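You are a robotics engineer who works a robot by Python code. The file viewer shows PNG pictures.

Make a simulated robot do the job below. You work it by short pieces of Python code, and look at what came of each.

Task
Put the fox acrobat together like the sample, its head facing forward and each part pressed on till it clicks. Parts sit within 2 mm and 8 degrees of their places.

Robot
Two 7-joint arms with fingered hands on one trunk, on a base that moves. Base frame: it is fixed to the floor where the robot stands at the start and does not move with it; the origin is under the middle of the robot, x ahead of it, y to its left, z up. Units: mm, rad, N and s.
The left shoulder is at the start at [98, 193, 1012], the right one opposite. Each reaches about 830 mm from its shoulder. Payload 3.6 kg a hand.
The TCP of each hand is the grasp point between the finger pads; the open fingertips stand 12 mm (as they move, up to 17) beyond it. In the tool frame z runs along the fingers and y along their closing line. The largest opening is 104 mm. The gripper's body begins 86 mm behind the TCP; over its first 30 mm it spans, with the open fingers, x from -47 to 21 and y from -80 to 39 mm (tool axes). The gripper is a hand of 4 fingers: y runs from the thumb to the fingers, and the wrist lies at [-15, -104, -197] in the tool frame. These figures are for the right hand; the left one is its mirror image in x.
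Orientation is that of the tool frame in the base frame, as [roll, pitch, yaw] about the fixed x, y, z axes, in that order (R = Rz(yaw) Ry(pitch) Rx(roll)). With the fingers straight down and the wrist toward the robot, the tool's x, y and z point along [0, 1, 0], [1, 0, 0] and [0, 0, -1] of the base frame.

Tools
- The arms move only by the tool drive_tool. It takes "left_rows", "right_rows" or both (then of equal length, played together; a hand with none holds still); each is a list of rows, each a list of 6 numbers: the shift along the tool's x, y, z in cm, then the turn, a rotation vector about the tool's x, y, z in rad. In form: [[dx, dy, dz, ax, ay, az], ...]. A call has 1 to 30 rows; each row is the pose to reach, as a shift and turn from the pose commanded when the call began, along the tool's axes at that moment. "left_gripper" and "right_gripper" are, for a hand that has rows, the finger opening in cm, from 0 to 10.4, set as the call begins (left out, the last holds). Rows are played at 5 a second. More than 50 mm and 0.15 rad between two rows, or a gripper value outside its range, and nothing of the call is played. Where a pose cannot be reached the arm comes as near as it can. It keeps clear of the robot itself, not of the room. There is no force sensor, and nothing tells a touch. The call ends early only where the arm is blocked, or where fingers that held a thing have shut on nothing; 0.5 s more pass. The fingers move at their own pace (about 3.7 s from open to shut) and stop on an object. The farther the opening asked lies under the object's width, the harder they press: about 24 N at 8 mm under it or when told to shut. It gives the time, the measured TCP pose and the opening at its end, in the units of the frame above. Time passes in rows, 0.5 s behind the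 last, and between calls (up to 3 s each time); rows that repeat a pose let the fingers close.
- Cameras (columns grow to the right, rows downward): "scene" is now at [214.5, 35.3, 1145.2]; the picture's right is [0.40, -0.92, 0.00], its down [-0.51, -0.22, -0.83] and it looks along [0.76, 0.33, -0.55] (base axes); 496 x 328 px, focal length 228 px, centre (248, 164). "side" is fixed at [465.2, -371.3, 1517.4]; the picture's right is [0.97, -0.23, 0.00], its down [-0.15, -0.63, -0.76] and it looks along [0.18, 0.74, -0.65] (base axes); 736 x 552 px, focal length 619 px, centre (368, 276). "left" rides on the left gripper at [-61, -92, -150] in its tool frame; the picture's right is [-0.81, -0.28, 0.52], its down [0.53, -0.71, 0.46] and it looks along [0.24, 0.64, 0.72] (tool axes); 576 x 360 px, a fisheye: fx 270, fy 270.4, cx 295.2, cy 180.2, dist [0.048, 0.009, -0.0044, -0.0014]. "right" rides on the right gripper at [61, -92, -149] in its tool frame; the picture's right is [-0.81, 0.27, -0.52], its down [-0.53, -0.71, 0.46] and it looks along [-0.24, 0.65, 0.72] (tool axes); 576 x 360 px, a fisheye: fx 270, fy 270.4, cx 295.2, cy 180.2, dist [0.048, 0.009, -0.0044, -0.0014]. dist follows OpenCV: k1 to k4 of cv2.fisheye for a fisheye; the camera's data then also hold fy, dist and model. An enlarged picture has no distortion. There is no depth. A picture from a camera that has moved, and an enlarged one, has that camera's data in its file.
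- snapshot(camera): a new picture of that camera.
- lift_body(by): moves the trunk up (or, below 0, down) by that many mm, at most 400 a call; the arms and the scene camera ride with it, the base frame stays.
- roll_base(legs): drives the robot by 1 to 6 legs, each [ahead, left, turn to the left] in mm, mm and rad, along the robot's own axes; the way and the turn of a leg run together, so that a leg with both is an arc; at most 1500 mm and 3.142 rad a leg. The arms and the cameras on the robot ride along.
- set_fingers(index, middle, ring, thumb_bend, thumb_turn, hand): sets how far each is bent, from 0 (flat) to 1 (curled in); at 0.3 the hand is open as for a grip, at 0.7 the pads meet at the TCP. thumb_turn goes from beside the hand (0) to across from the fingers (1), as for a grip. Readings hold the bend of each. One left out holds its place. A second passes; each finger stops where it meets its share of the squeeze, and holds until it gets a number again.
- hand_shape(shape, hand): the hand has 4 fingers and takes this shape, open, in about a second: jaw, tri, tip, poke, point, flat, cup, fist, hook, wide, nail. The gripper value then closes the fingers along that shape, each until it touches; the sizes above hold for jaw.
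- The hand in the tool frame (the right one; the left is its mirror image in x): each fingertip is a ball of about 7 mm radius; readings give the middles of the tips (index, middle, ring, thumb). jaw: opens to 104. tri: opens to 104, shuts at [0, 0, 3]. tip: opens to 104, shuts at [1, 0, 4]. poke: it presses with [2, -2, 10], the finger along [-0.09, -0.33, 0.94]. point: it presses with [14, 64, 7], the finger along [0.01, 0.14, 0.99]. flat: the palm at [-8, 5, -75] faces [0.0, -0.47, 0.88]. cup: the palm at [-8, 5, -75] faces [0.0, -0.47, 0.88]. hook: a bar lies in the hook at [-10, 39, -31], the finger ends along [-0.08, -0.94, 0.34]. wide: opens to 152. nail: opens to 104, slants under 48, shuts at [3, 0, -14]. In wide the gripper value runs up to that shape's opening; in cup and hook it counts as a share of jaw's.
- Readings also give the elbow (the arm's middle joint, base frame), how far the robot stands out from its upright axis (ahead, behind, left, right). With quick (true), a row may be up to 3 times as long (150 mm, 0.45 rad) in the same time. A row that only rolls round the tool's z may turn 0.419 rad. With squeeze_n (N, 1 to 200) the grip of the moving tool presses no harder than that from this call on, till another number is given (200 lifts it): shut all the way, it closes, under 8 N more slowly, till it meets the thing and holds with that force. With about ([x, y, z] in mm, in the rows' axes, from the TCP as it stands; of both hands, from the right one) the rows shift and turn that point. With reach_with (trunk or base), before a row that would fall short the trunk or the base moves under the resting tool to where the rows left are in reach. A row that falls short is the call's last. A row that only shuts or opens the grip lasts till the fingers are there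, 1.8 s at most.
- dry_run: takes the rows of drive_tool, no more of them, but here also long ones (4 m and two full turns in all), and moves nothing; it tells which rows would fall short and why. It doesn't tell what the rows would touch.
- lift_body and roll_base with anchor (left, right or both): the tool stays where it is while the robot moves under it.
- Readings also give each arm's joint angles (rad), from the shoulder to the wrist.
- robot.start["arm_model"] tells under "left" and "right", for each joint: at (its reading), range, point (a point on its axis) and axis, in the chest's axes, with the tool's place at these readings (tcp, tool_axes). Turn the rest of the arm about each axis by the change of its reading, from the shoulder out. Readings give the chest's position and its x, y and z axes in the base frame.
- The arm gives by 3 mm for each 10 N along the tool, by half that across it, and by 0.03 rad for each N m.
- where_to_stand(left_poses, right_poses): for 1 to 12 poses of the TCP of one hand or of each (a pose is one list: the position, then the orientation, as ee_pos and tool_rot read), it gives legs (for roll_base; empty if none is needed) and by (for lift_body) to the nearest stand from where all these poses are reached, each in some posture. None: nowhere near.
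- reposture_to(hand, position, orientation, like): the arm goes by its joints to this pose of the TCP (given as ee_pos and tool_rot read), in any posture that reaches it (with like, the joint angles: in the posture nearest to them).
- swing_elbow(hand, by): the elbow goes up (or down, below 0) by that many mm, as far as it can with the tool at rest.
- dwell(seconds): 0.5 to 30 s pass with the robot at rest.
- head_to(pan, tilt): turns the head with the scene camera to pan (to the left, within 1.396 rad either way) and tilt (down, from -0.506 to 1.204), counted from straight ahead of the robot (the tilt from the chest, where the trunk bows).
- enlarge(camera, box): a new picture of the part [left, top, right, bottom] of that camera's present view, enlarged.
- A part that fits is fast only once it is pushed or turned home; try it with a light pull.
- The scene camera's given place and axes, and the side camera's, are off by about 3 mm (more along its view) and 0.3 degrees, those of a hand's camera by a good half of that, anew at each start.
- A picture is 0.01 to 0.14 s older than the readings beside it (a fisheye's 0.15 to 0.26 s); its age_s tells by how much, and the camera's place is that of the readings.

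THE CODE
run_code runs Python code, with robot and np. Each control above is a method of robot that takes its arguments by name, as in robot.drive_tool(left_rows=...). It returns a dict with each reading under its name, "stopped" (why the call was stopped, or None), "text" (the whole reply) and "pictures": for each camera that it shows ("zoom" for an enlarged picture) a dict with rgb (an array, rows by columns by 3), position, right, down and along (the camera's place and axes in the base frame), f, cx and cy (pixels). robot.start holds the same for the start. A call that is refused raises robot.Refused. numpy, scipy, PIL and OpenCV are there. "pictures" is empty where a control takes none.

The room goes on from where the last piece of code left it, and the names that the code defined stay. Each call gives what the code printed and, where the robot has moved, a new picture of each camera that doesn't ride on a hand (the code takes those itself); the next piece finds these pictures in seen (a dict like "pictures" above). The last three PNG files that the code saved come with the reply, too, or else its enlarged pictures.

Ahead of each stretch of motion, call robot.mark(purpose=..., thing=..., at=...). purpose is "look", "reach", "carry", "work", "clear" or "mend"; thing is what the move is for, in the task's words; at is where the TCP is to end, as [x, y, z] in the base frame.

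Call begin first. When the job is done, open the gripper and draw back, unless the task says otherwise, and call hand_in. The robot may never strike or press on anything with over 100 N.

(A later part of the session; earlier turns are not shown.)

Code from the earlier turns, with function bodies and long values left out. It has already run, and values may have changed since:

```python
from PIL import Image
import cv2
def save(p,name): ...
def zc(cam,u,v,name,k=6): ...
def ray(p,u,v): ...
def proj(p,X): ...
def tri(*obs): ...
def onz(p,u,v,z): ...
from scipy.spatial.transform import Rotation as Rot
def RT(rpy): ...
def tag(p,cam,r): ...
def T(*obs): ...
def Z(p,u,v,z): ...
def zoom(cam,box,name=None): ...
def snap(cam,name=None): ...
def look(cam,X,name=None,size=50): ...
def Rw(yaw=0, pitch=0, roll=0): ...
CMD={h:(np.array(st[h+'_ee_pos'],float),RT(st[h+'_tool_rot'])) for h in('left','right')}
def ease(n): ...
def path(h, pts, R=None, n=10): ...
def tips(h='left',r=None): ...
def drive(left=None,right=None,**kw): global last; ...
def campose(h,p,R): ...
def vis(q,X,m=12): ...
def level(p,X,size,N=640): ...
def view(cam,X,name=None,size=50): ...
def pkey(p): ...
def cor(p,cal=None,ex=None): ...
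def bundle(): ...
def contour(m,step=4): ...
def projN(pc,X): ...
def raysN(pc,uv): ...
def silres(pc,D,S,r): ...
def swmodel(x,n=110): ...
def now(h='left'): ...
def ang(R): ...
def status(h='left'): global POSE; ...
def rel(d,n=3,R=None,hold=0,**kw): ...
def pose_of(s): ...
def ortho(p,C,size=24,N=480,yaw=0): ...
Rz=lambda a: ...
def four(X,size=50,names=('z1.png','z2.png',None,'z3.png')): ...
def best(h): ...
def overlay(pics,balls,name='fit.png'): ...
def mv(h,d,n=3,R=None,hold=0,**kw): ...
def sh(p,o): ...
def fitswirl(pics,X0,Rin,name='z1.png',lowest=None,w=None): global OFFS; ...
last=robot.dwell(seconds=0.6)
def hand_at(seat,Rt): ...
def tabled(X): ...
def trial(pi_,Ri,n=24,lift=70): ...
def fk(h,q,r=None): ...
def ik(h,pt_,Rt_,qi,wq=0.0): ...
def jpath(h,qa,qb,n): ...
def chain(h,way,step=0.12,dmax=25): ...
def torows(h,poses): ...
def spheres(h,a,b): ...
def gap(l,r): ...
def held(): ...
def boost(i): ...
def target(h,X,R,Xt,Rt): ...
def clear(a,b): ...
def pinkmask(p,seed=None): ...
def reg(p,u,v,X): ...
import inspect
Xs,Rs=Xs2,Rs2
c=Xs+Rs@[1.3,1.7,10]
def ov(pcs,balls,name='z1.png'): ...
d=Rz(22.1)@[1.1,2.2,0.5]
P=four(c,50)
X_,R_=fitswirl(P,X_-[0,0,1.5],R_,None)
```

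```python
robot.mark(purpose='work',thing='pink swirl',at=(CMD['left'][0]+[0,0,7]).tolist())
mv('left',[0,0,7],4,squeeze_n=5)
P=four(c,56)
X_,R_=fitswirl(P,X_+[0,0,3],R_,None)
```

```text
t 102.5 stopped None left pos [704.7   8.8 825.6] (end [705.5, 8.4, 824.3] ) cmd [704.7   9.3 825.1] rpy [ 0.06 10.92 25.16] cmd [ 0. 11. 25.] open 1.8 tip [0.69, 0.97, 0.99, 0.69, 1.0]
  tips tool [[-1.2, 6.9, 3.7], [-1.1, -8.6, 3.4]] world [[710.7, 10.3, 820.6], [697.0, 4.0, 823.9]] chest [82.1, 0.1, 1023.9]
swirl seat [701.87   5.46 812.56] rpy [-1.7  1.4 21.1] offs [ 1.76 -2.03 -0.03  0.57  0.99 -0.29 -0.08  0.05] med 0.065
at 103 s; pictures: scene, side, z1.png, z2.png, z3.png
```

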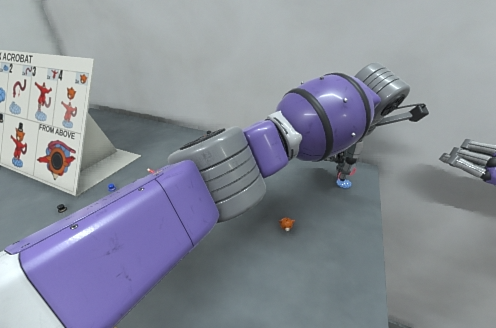

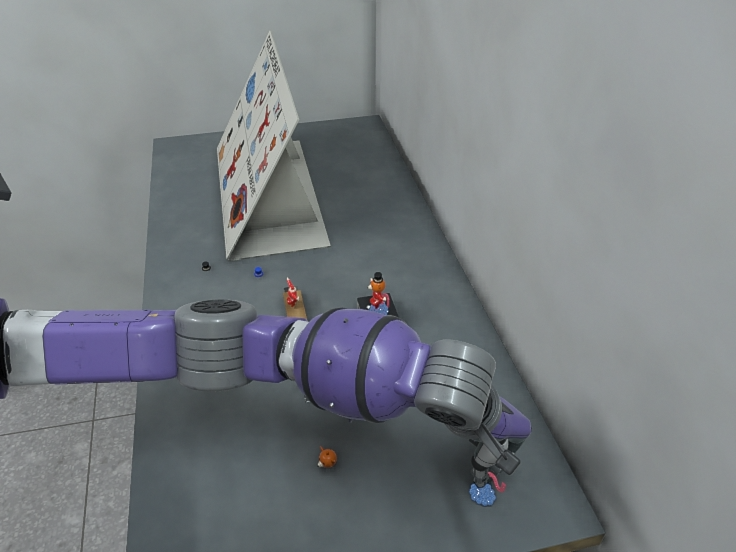

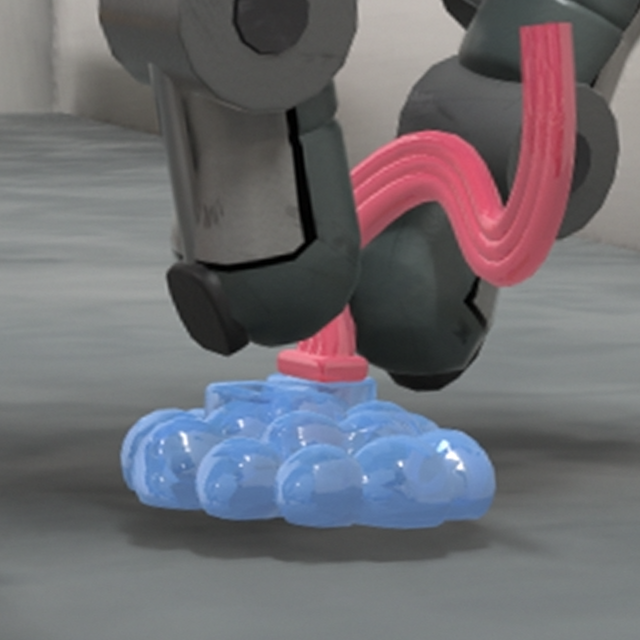

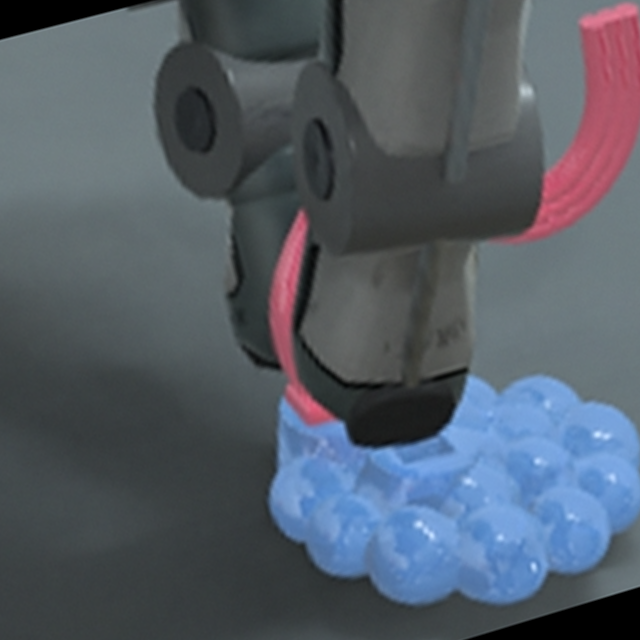

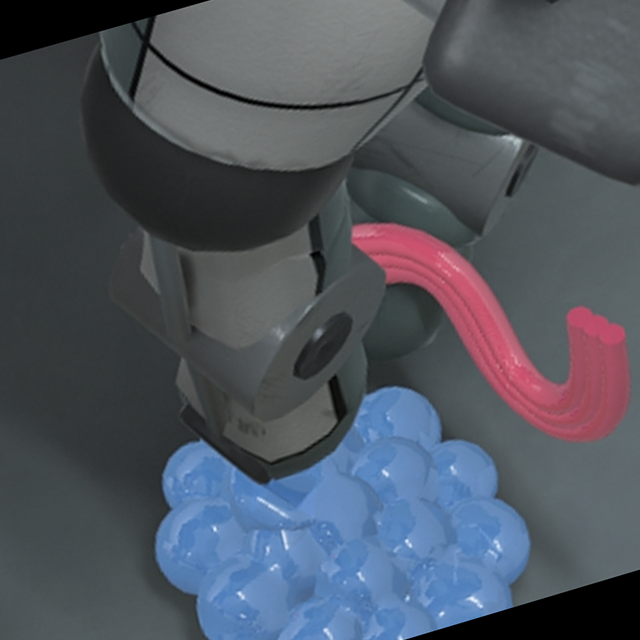

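```python
BN=np.array([519.6,383.6,854.0])
Bs=view('side',BN-[0,0,20],'z1.png',64)
Br=view('right',BN-[0,0,20],'z2.png',64)
Ss=view('side',np.array([647,325,860.]),'z3.png',100)
print(seen['scene']['position'])
```

```text
[ 214.5   35.3 1145.1]
at 103 s; pictures: z1.png, z2.png, z3.png
```

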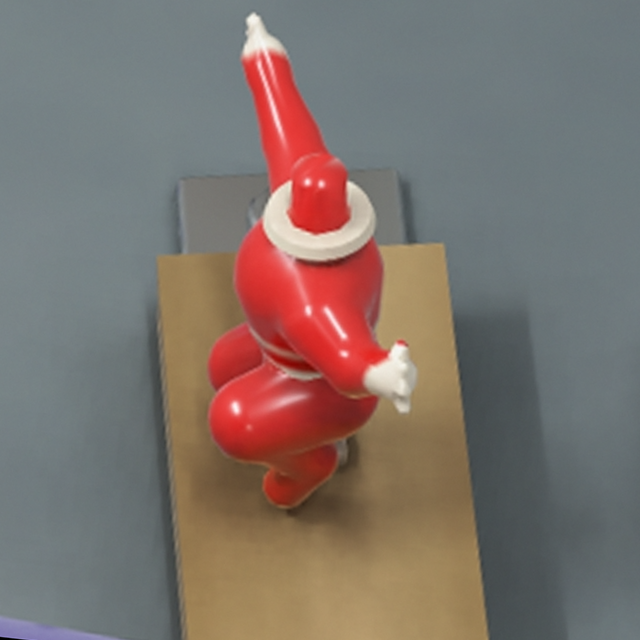

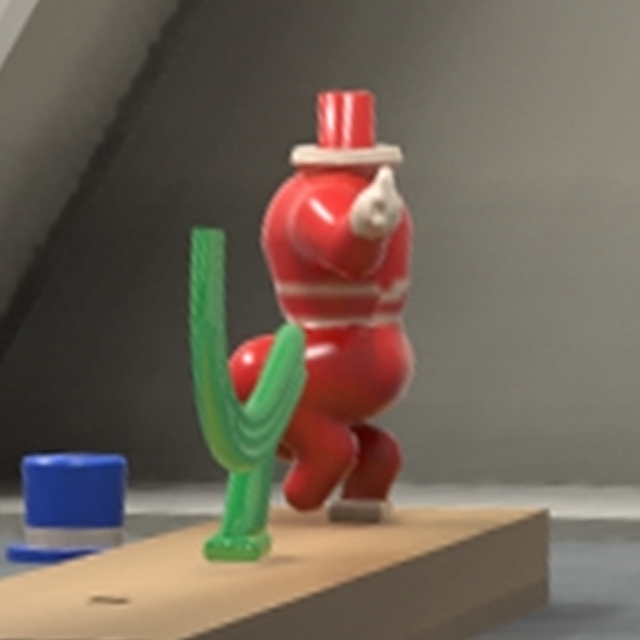

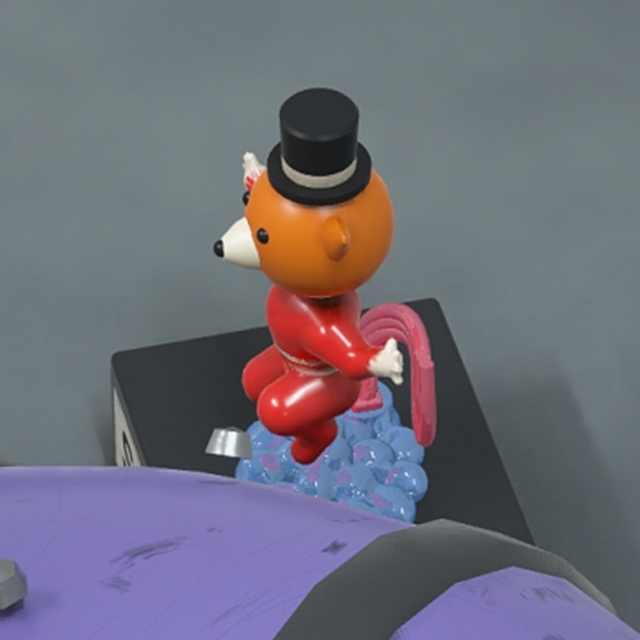

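```python
Rt=Rot.from_euler('xyz',[-3.2,0.2,0],degrees=True).as_matrix()
pt,Rg2=target('left',X_,R_,[701,6,808.9],Rt)
print(pt,ang(Rg2))
robot.mark(purpose='carry',thing='cloud base with the pink swirl',at=pt.tolist())
drive(left=path('left',[pt+[0,0,3.6],pt+[0,0,3],pt],Rg2,7))
P=four(c,56)
X_,R_=fitswirl(P,np.array([701,6,808.9]),Rt,None)
```

```text
[704.78259936   8.88964636 821.41120718] [-1.59  9.94  3.67]
t 104.3 stopped None left pos [705.4   8.1 823.2] (end [705.0, 7.4, 821.8] ) cmd [704.8   8.9 821.4] rpy [-1.46  9.96  3.68] cmd [-1.59  9.94  3.67] open 1.9 tip [0.69, 0.97, 0.99, 0.68, 1.0]
  tips tool [[-1.2, 6.1, 3.2], [-1.1, -8.6, 3.4]] world [[710.9, 7.2, 819.0], [696.4, 6.3, 821.4]] chest [82.1, 0.1, 1024.0]
swirl seat [701.69   5.39 809.87] rpy [-2.5  0.5  1.6] offs [ 2.01 -1.67  0.    0.51  0.69 -0.57 -0.1   0.05] med 0.067
at 104 s; pictures: scene, side, z1.png, z2.png, z3.png
```

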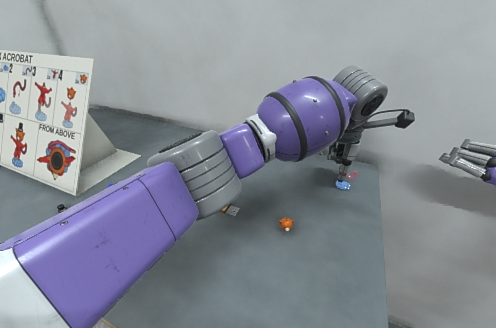

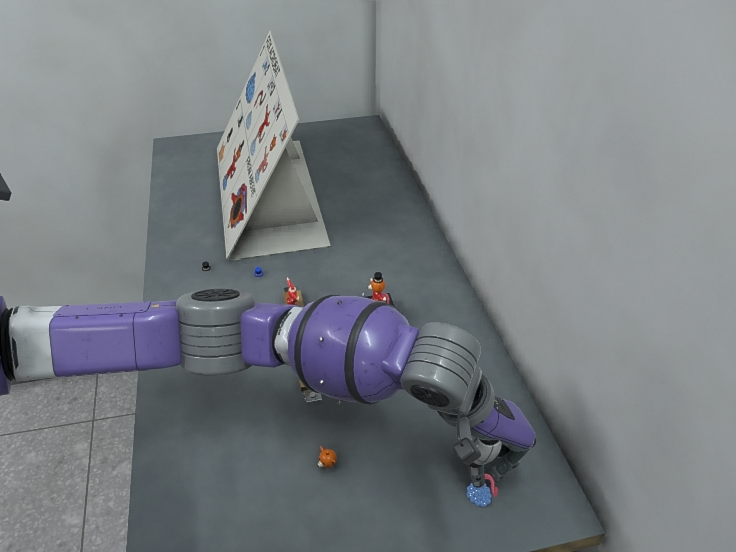

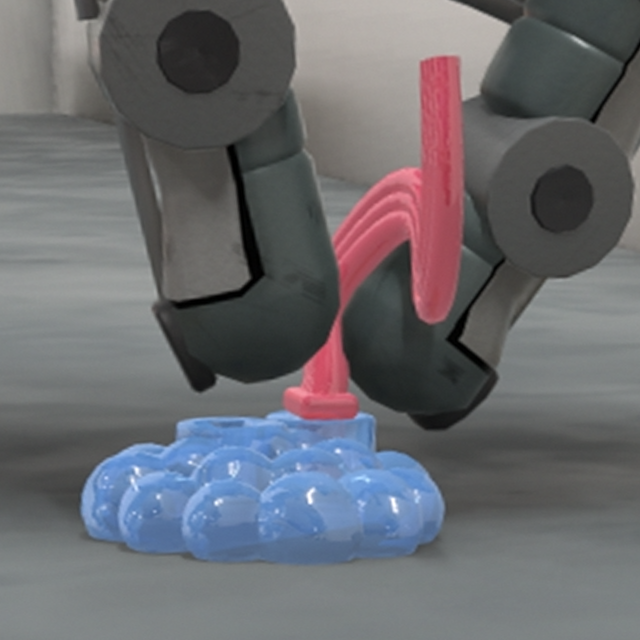

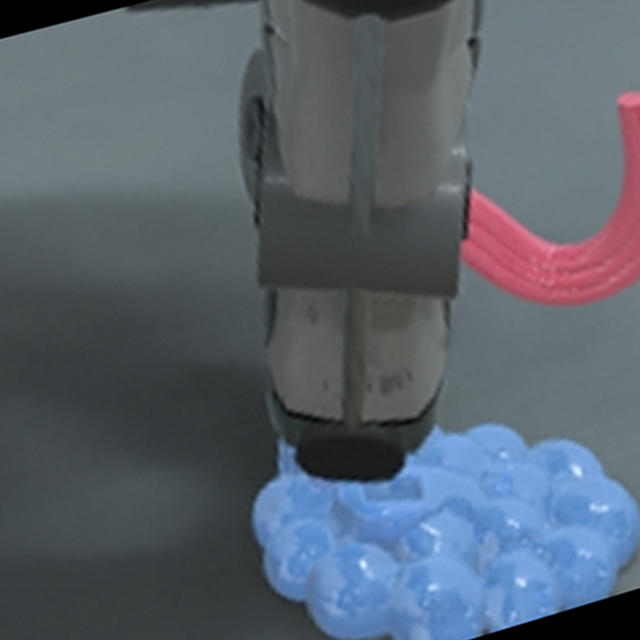

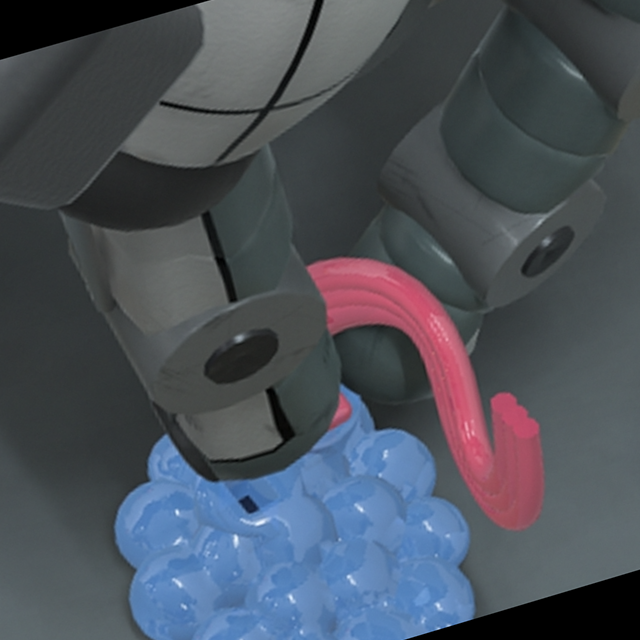

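```python
Rb=Rw(0,-8);cb=np.array([518.65,383.6,841.3]);pb=cb-Rb@[0,-0.8,3.5]
p0=CMD['left'][0].copy()
way=[CMD['left']]*2+path('left',[p0+[0,110,0],[560,150,900],[520,300,895],pb+[0,-10,50],pb+[0,0,22]],Rb,18)
print(np.array([w[0] for w in way]).round(0))
print(robot.dry_run(left_rows=torows('left',way+[(pb,Rb)]))['text'])
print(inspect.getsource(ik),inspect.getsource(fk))
```

```text
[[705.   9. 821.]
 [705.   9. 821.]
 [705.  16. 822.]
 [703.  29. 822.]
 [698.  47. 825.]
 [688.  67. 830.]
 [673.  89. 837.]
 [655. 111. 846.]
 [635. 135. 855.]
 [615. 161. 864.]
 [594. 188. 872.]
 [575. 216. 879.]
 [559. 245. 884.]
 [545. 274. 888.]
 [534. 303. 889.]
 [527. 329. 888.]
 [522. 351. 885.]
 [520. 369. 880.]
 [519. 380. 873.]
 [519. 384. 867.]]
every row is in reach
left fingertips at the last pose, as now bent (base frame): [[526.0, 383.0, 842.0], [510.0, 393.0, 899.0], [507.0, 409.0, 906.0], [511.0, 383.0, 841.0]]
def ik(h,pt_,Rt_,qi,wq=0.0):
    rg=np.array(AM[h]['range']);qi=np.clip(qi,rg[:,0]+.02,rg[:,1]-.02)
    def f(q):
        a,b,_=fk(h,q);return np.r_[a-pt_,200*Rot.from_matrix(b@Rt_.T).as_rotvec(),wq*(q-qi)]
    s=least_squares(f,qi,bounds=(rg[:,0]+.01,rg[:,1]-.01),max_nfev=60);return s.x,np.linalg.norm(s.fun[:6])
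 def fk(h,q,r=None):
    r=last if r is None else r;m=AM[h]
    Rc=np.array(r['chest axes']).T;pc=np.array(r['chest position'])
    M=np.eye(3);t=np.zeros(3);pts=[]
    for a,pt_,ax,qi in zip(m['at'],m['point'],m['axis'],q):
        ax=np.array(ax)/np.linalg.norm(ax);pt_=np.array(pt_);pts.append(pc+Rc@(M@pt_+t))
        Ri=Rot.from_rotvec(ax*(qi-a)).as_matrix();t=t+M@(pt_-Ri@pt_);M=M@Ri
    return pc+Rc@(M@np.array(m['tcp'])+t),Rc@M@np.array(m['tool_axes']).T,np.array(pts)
at 104 s; pictures: scene, side
```

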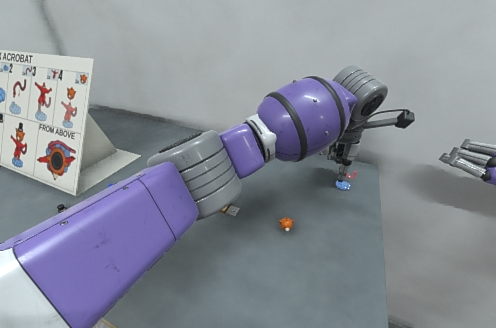

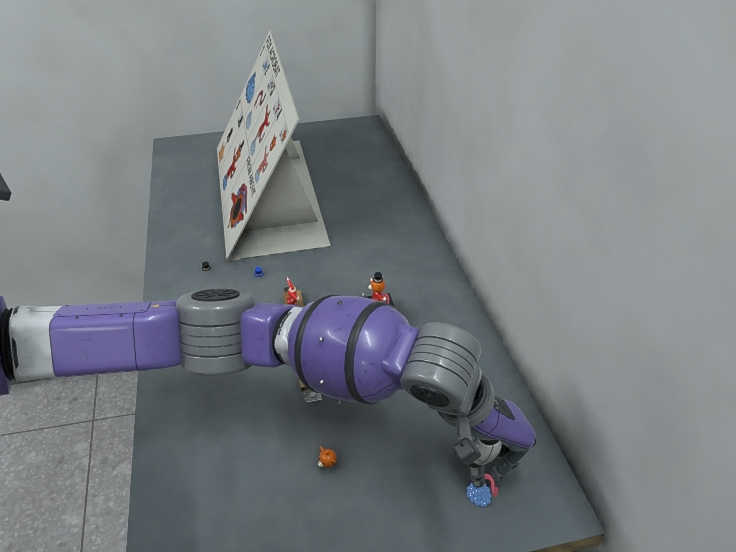

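```python
robot.mark(purpose='clear',thing='pink swirl',at=(p0+[0,0,-.5]).tolist())
mv('left',[0,0,-.5],1,hold=1,left_gripper=3.2)
robot.mark(purpose='reach',thing='red body',at=pb.tolist())
way=path('left',[p0+[0,120,0],[560,150,900],[520,300,895],pb+[0,0,60],pb+[0,0,50],pb],Rb,20)
print(np.array([w[0] for w in way]).round(0)[-8:])
drive(left=way)
P=four(cb-[0,0,6],64)
print(last['text'])
```

```text
t 105.9 stopped None left pos [705.5   8.2 823.1] (end [705.1, 7.5, 821.7] ) cmd [704.8   8.9 820.9] rpy [-1.5   9.96  3.78] cmd [-1.59  9.94  3.67] open 32.1 tip [0.57, 0.93, 0.95, 0.57, 1.0]
  tips tool [[-0.4, 22.6, 3.9], [-0.5, -23.7, 2.4]] world [[727.0, 9.1, 815.4], [681.8, 6.1, 824.9]] chest [82.1, 0.1, 1024.0]
[[545. 284. 891.]
 [534. 312. 893.]
 [527. 338. 893.]
 [522. 361. 890.]
 [519. 378. 879.]
 [519. 383. 863.]
 [519. 384. 851.]
 [519. 384. 845.]]
t 110.3 stopped None left pos [519.7 385.  846.1] (end [519.2, 382.7, 845.0] ) cmd [519.  383.6 844.9] rpy [ 0.07 -7.87  0.02] cmd [-0. -8.  0.] open 32.2 tip [0.57, 0.93, 0.95, 0.57, 1.0]
  tips tool [[0.1, 24.5, 4.1], [-0.5, -23.7, 2.4]] world [[544.5, 385.1, 845.4], [496.5, 384.5, 840.5]] chest [82.6, -0.2, 1023.9]
clock: 110.3
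left_ee_pos: [519.2, 382.7, 845.0]
left_tool_rot: [3.005, -0.001, 1.569]
left_opening: 32.2
left_shape: tip
left_bend: [0.57, 0.93, 0.95, 0.57, 1.0]
left_fingertips: [[0.1, 24.5, 4.1], [9.1, -3.3, -48.4], [25.4, -7.4, -55.2], [-0.5, -23.7, 2.4]]
left_joint angles: [1.456, 1.604, -0.771, 2.07, 1.187, -0.909, 0.616]
left_elbow: [120.5, 505.8, 1021.0]
right_ee_pos: [708.3, -159.8, 910.9]
right_tool_rot: [2.021, 1.085, 2.768]
right_opening: 11.1
right_shape: nail
right_bend: [0.73, 0.93, 0.95, 0.5, 1.0]
right_fingertips: [[3.6, 13.1, -11.8], [-9.0, -3.9, -47.7], [-25.1, -6.9, -55.5], [2.0, -14.4, -15.1]]
right_joint angles: [1.677, 0.449, -0.284, 0.78, -1.011, 1.489, 0.674]
right_elbow: [356.3, -320.3, 891.0]
left joints allow a turn about the tool's z of: [3.316, -2.443]
trunk travel left (down, up): [-240.0, 297.0]
robot x, y, heading: [2.1, 0.1, -0.0]
stands out: [729.0, 293.0, 569.0, 429.0]
chest position: [82.6, -0.2, 1023.9]
chest axes: [[0.7954, 0.0, -0.6061], [0.0, 1.0, 0.0], [0.6061, 0.0, 0.7954]]
head pan, tilt: [0.408, 0.588]
at 110 s; pictures: scene, side, z1.png, z2.png, z3.png
```

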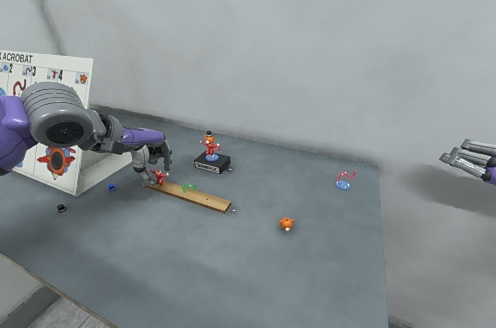

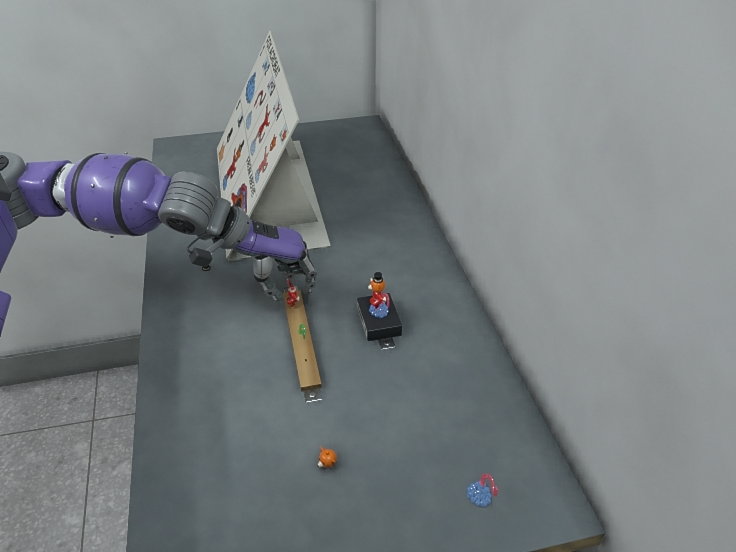

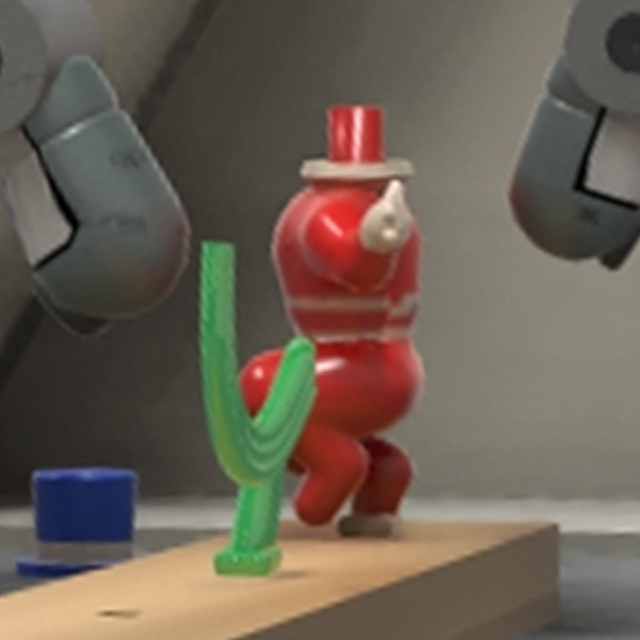

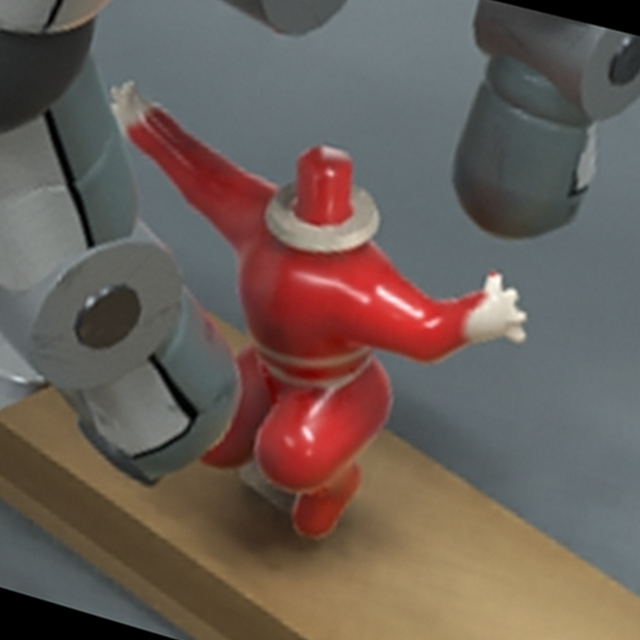

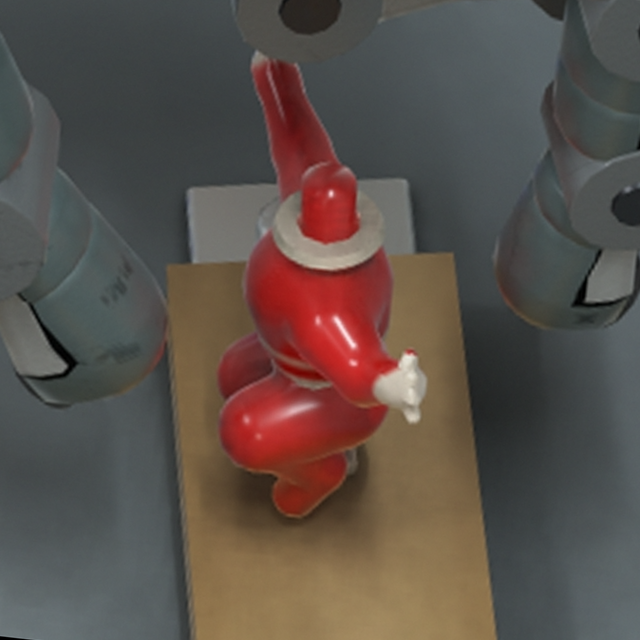

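```python
PB=P
save(P[2],'z1.png')
N=four(BN-[0,0,4],20,(None,)*4)
Image.fromarray(np.vstack([np.hstack([cv2.resize(n['rgb'],(480,480),interpolation=cv2.INTER_AREA) for n in N[i:i+2]]) for i in (0,2)])).save('z2.png')
F=four(np.array([520,388,813.]),24,(None,)*4)
Image.fromarray(np.vstack([np.hstack([cv2.resize(boost(n['rgb']) if False else n['rgb'],(480,480),interpolation=cv2.INTER_AREA) for n in F[i:i+2]]) for i in (0,2)])).save('z3.png')
```

```text
at 110 s; pictures: z1.png, z2.png, z3.png
```

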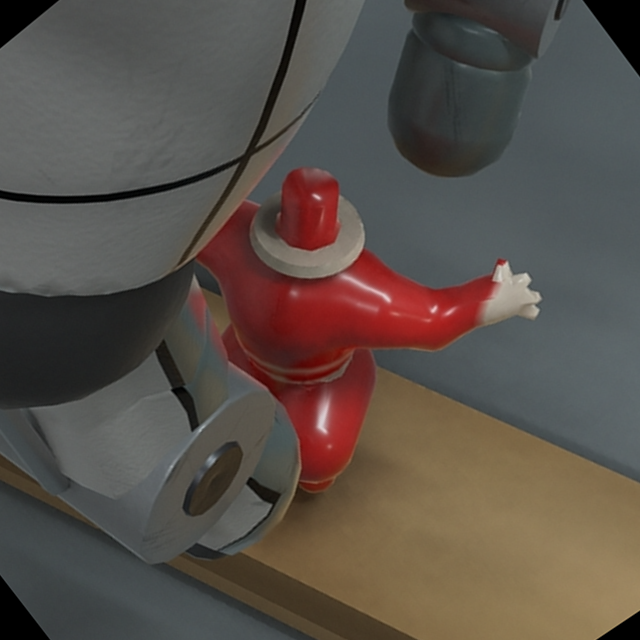

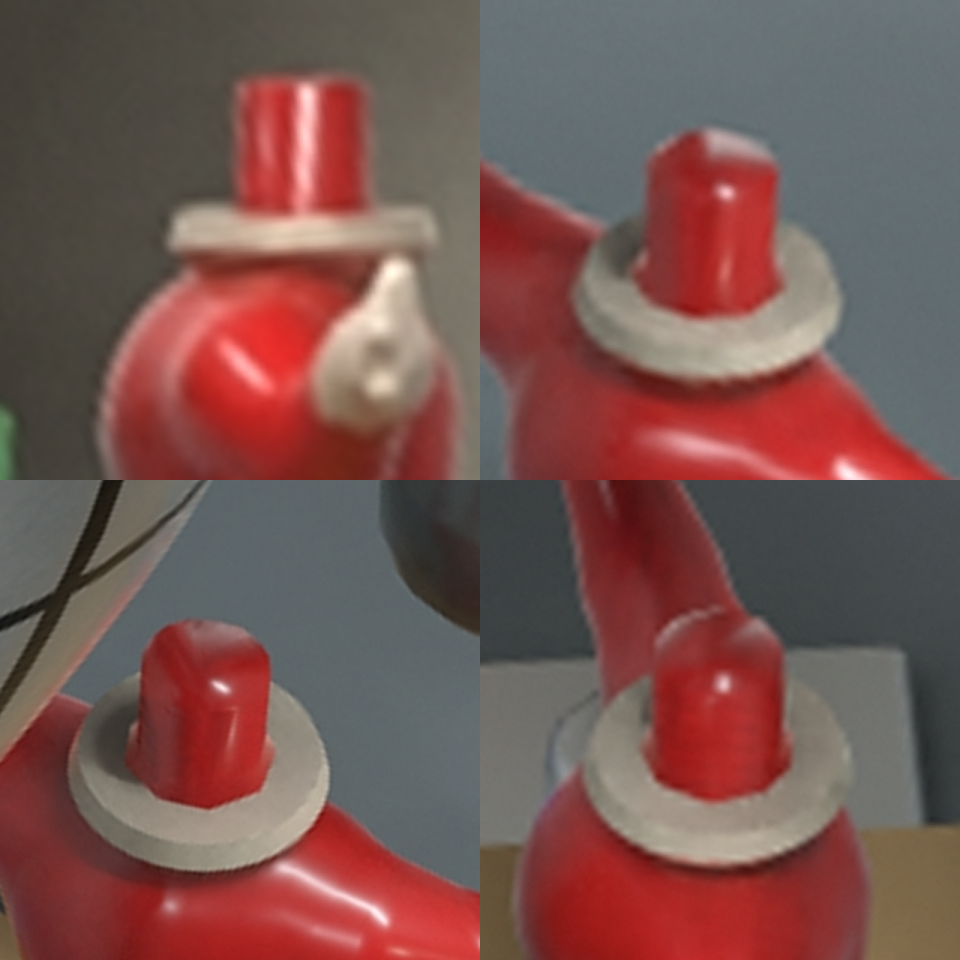

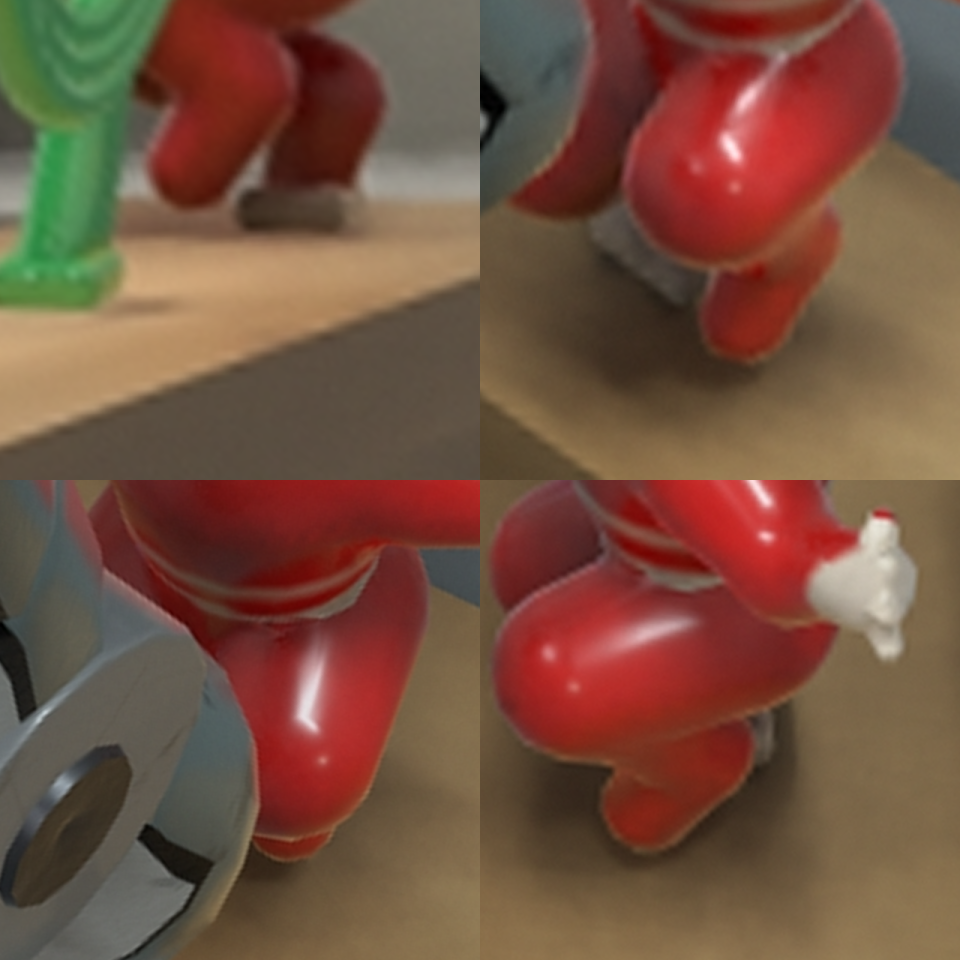

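```python
cpx=[(357.5,170),(323,214),(307.5,231),(328.5,226.5)]
print(T((PB[1],*cpx[1]),(PB[3],*cpx[3])))
CN=np.array([519.6,383.6,847.5])
RB=[reg(p,u,v,CN) for p,(u,v) in zip(PB,cpx)]
for r_,p in zip(RB,PB): print((r_['position']-cor(p)['position']).round(2))
def t3(pcs,*px): return tri(*[(pc,*x) for pc,x in zip(pcs,px) if x is not None])
print('thumb tip',t3(RB,(396,180),(493,274),(501,262),(411,352)))
print('neck top',t3(RB,(356,106),(325,160),(311,187),(329,182)))
print('far hand tip',t3(RB,None,(122,92),None,(262,45)))
print('free foot',t3(RB,(315,505),(314,518),(316,474),(294,497)))
print('knee r',t3(RB,(275,385),(294,452),(320,448),(257,430)))
print('index',t3(RB,(576,195),(520,173),(453,112),(563,264)))
print('thumb',t3(RB,(115,245),(163,400),(222,472),(92,325)))
print('foot collar front bottom edge',onz(RB[1],241,477,810),onz(RB[1],285,508,810))
print('foot collar centre ray',[ (y, (lambda o,d:o+d*(y-o[1])/d[1])(*ray(RB[0],371,535)).round(2)) for y in (386,388,390)])
C4=four(np.array([697,4,808.65]),40,(None,)*4)
Image.fromarray(np.hstack([ortho(C4[3],np.array([697,4,808.65])),ortho(C4[1],np.array([697,4,808.65]))])).save('z1.png');save(C4[0],'z2.png');save(C4[1],'z3.png')
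```

```text
(array([519.6, 384.3, 847.1]), [0.0, 0.0])
[-2.66 -0.41 -2.81]
[ 0.36 -0.28  0.03]
[ 0.89 -1.41  0.06]
[ 0.03 -0.11 -0.12]
thumb tip (array([526.2, 366. , 846.3]), [0.2, 0.1, 0.2, 0.2])
neck top (array([519.5, 383.1, 853.9]), [0.0, 0.1, 0.1, 0.1])
far hand tip (array([514.6, 408.2, 851.5]), [0.7, 0.7])
free foot (array([515.9, 380.6, 814. ]), [0.1, 0.2, 0.3, 0.2])
knee r (array([511.9, 378.1, 825.7]), [0.5, 0.7, 0.3, 0.2])
index (array([542.5, 379.5, 845.1]), [0.4, 0.3, 0.8, 0.4])
thumb (array([495.6, 379.1, 839.6]), [0.4, 1.1, 0.4, 0.3])
foot collar front bottom edge [518.4 395.1 810. ] [518.2 388.  810. ]
foot collar centre ray [(386, array([520.73, 386.  , 810.9 ])), (388, array([520.43, 388.  , 810.8 ])), (390, array([520.12, 390.  , 810.7 ]))]
left out of view 511.70390193959315 -12.218872042526385
at 110 s; pictures: z1.png, z2.png, z3.png
```

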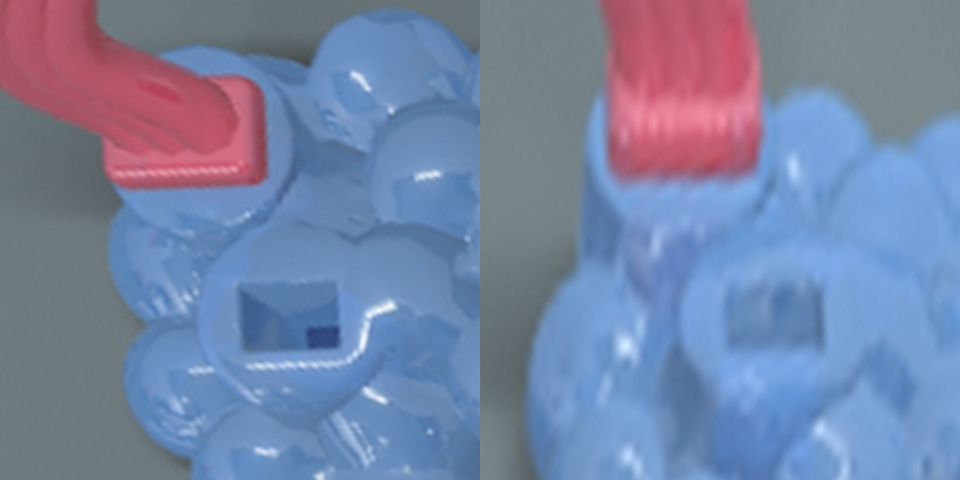

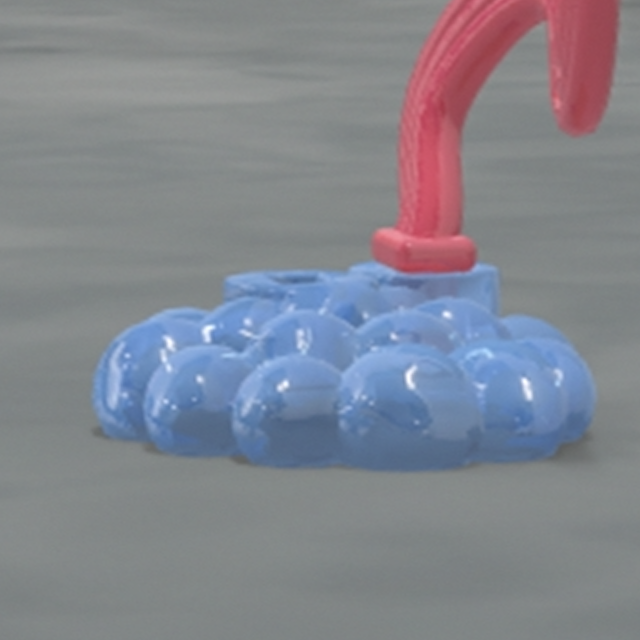

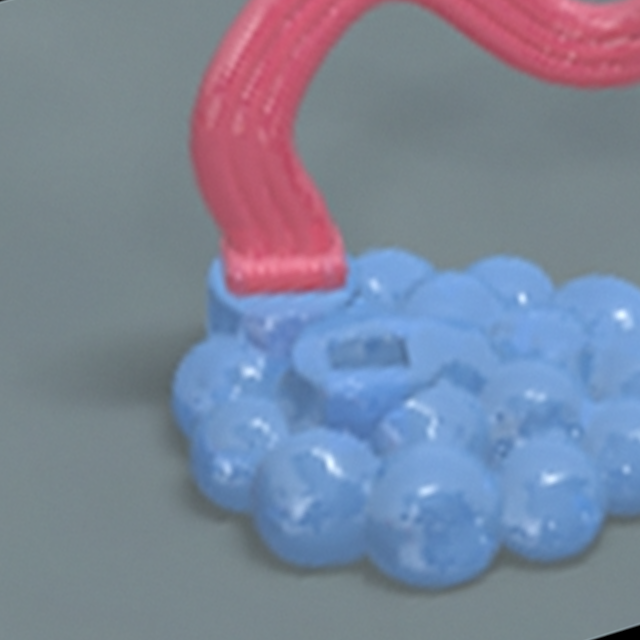

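```python
SB=np.array([693.2,1.45,808.65]);cy=1.5
d=np.array([0.3,4.4,-0.5])
robot.mark(purpose='reach',thing='red body',at=(CMD['left'][0]+d).tolist())
mv('left',d,2,hold=4,left_gripper=0.8,squeeze_n=6)
P=four(cb-[0,0,6],64);save(P[2],'z3.png')
```

```text
t 112.0 stopped None left pos [521.4 387.6 845.3] (end [519.7, 388.0, 845.3] ) cmd [519.3 388.  844.4] rpy [-0.02 -7.85 -0.02] cmd [-0. -8.  0.] open 9.5 tip [0.67, 0.97, 0.99, 0.65, 1.0]
  tips tool [[-1.4, 9.4, 3.5], [0.1, -14.4, 3.8]] world [[531.2, 386.2, 843.1], [507.6, 387.7, 839.6]] chest [82.5, -0.2, 1023.9]
at 112 s; pictures: scene, side, z1.png, z2.png, z3.png
```

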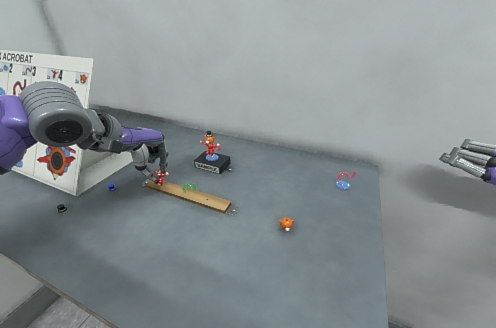

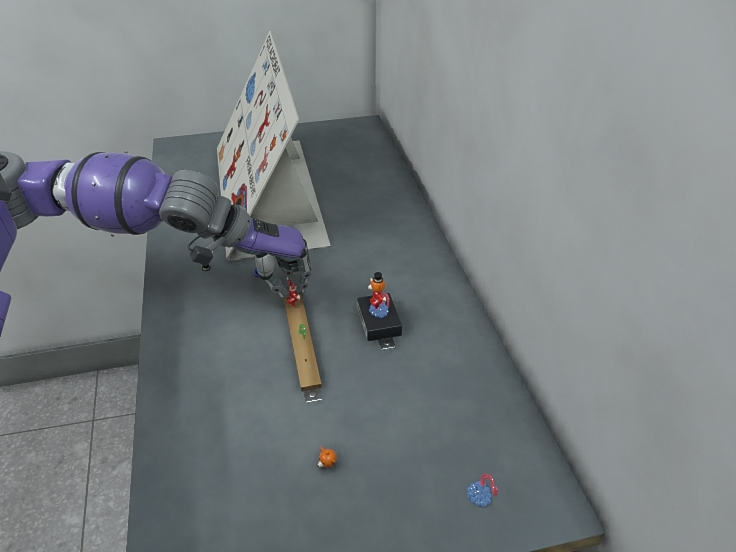

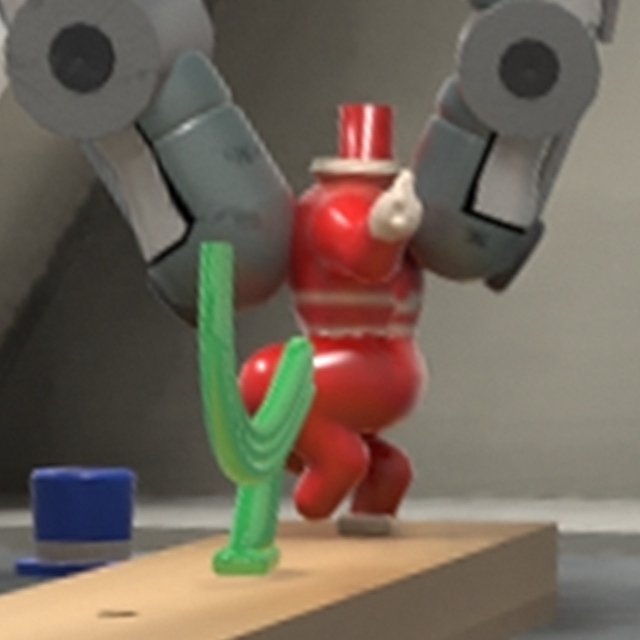

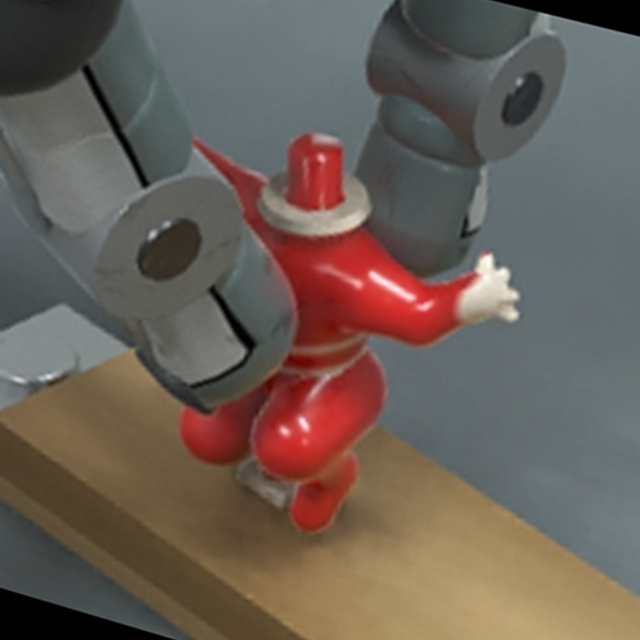

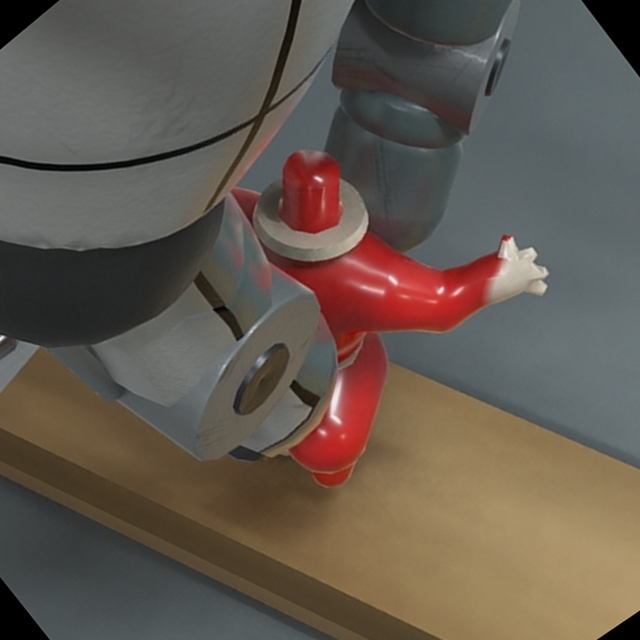

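```python
PG=P
robot.mark(purpose='carry',thing='red body',at=[693,0,850])
mv('left',[0,0,16],4,left_gripper=0.3,squeeze_n=6)
P=four(cb+[0,0,5],64);save(P[2],'z3.png')
```

```text
t 113.3 stopped None left pos [520.2 389.1 861.1] (end [521.3, 388.2, 860.4] ) cmd [519.3 388.  860.4] rpy [ 0.01 -7.72  0.03] cmd [-0. -8.  0.] open 9.5 tip [0.67, 0.99, 1.0, 0.65, 1.0]
  tips tool [[-1.4, 9.4, 3.5], [0.1, -14.4, 3.8]] world [[530.0, 387.7, 858.9], [506.5, 389.2, 855.4]] chest [82.6, -0.2, 1023.9]
at 113 s; pictures: scene, side, z1.png, z2.png, z3.png
```

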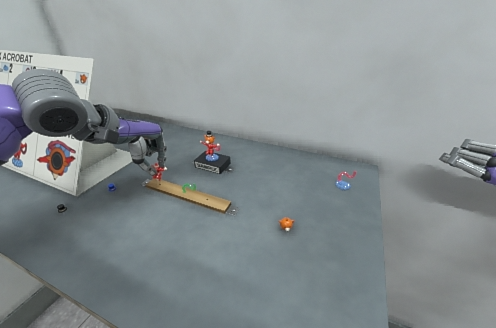

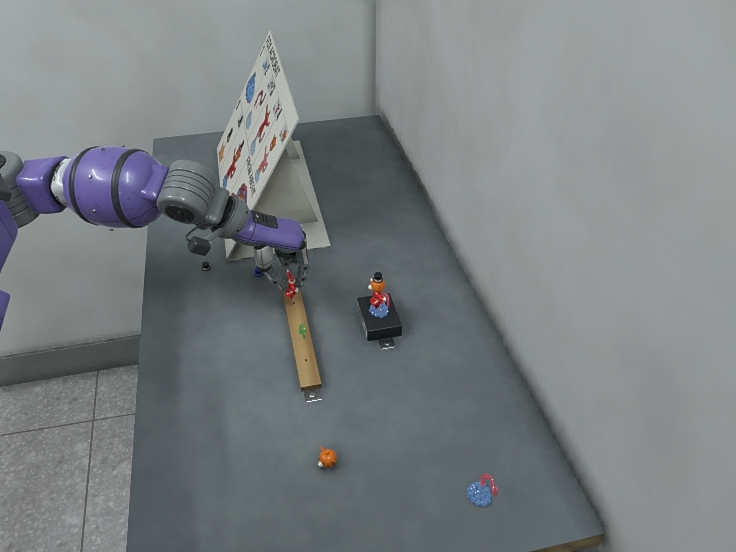

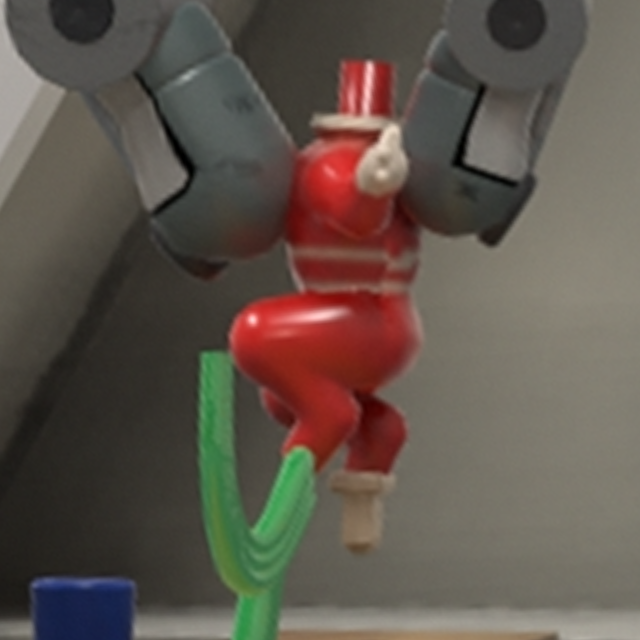

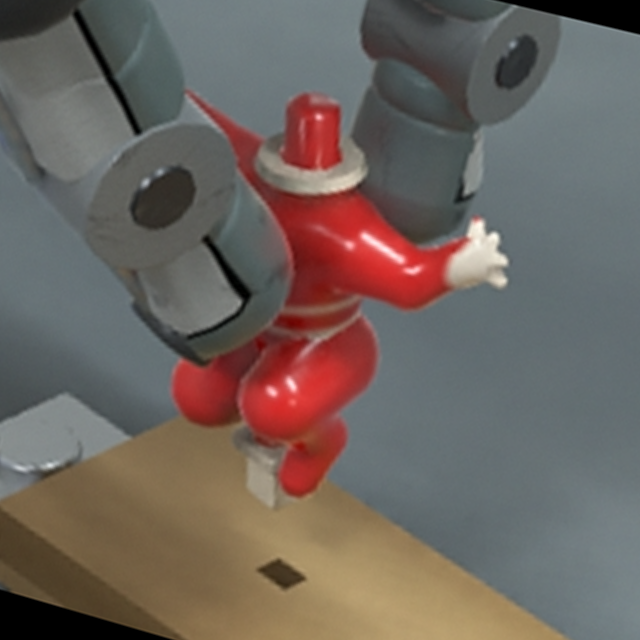

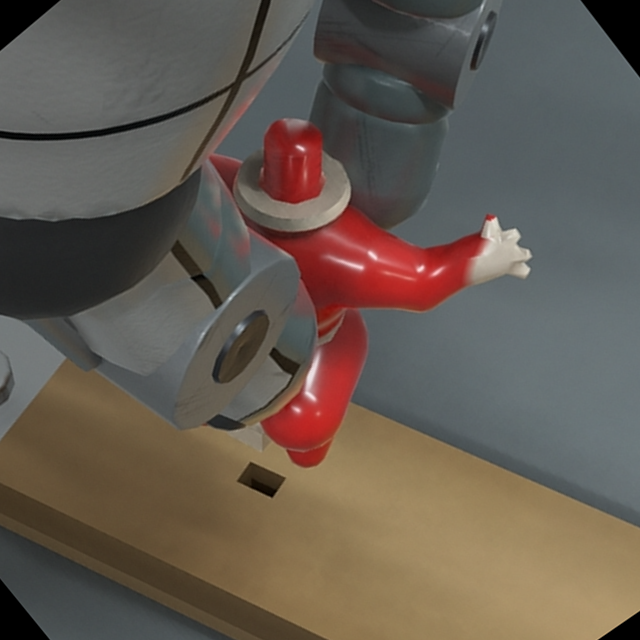

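```python
PL=P
ph=np.array([692.6,-3.5,855.]);Rh=Rw(5,-9)
robot.mark(purpose='carry',thing='red body',at=ph.tolist())
p0=CMD['left'][0].copy()
way=path('left',[p0+[5,0,45],p0+[20,-40,50],[580,150,900],ph+[0,30,35],ph+[0,0,25],ph],Rh,22)
print(np.array([w[0] for w in way]).round(0))
drive(left=way)
P=four(SB+[0,-3,26],72);save(P[2],'z3.png')
```

```text
[[520. 388. 866.]
 [522. 385. 875.]
 [526. 376. 885.]
 [531. 361. 892.]
 [538. 342. 896.]
 [545. 321. 898.]
 [554. 297. 900.]
 [563. 272. 900.]
 [574. 245. 900.]
 [585. 218. 899.]
 [597. 191. 898.]
 [609. 164. 897.]
 [621. 138. 895.]
 [634. 112. 892.]
 [646.  88. 890.]
 [657.  66. 887.]
 [668.  46. 884.]
 [678.  28. 880.]
 [685.  14. 875.]
 [691.   3. 868.]
 [692.  -3. 860.]
 [693.  -4. 855.]]
t 118.0 stopped None left pos [693.5  -4.6 856.7] (end [692.9, -3.8, 855.4] ) cmd [692.6  -3.5 855. ] rpy [ 0.16 -8.87  5.13] cmd [-0. -9.  5.] open 9.3 tip [0.67, 1.0, 1.0, 0.65, 1.0]
  tips tool [[-1.4, 9.4, 3.5], [-0.3, -12.8, 3.5]] world [[703.4, -5.1, 854.7], [681.4, -5.9, 851.3]] chest [82.0, -0.6, 1025.4]
at 118 s; pictures: scene, side, z1.png, z2.png, z3.png
```

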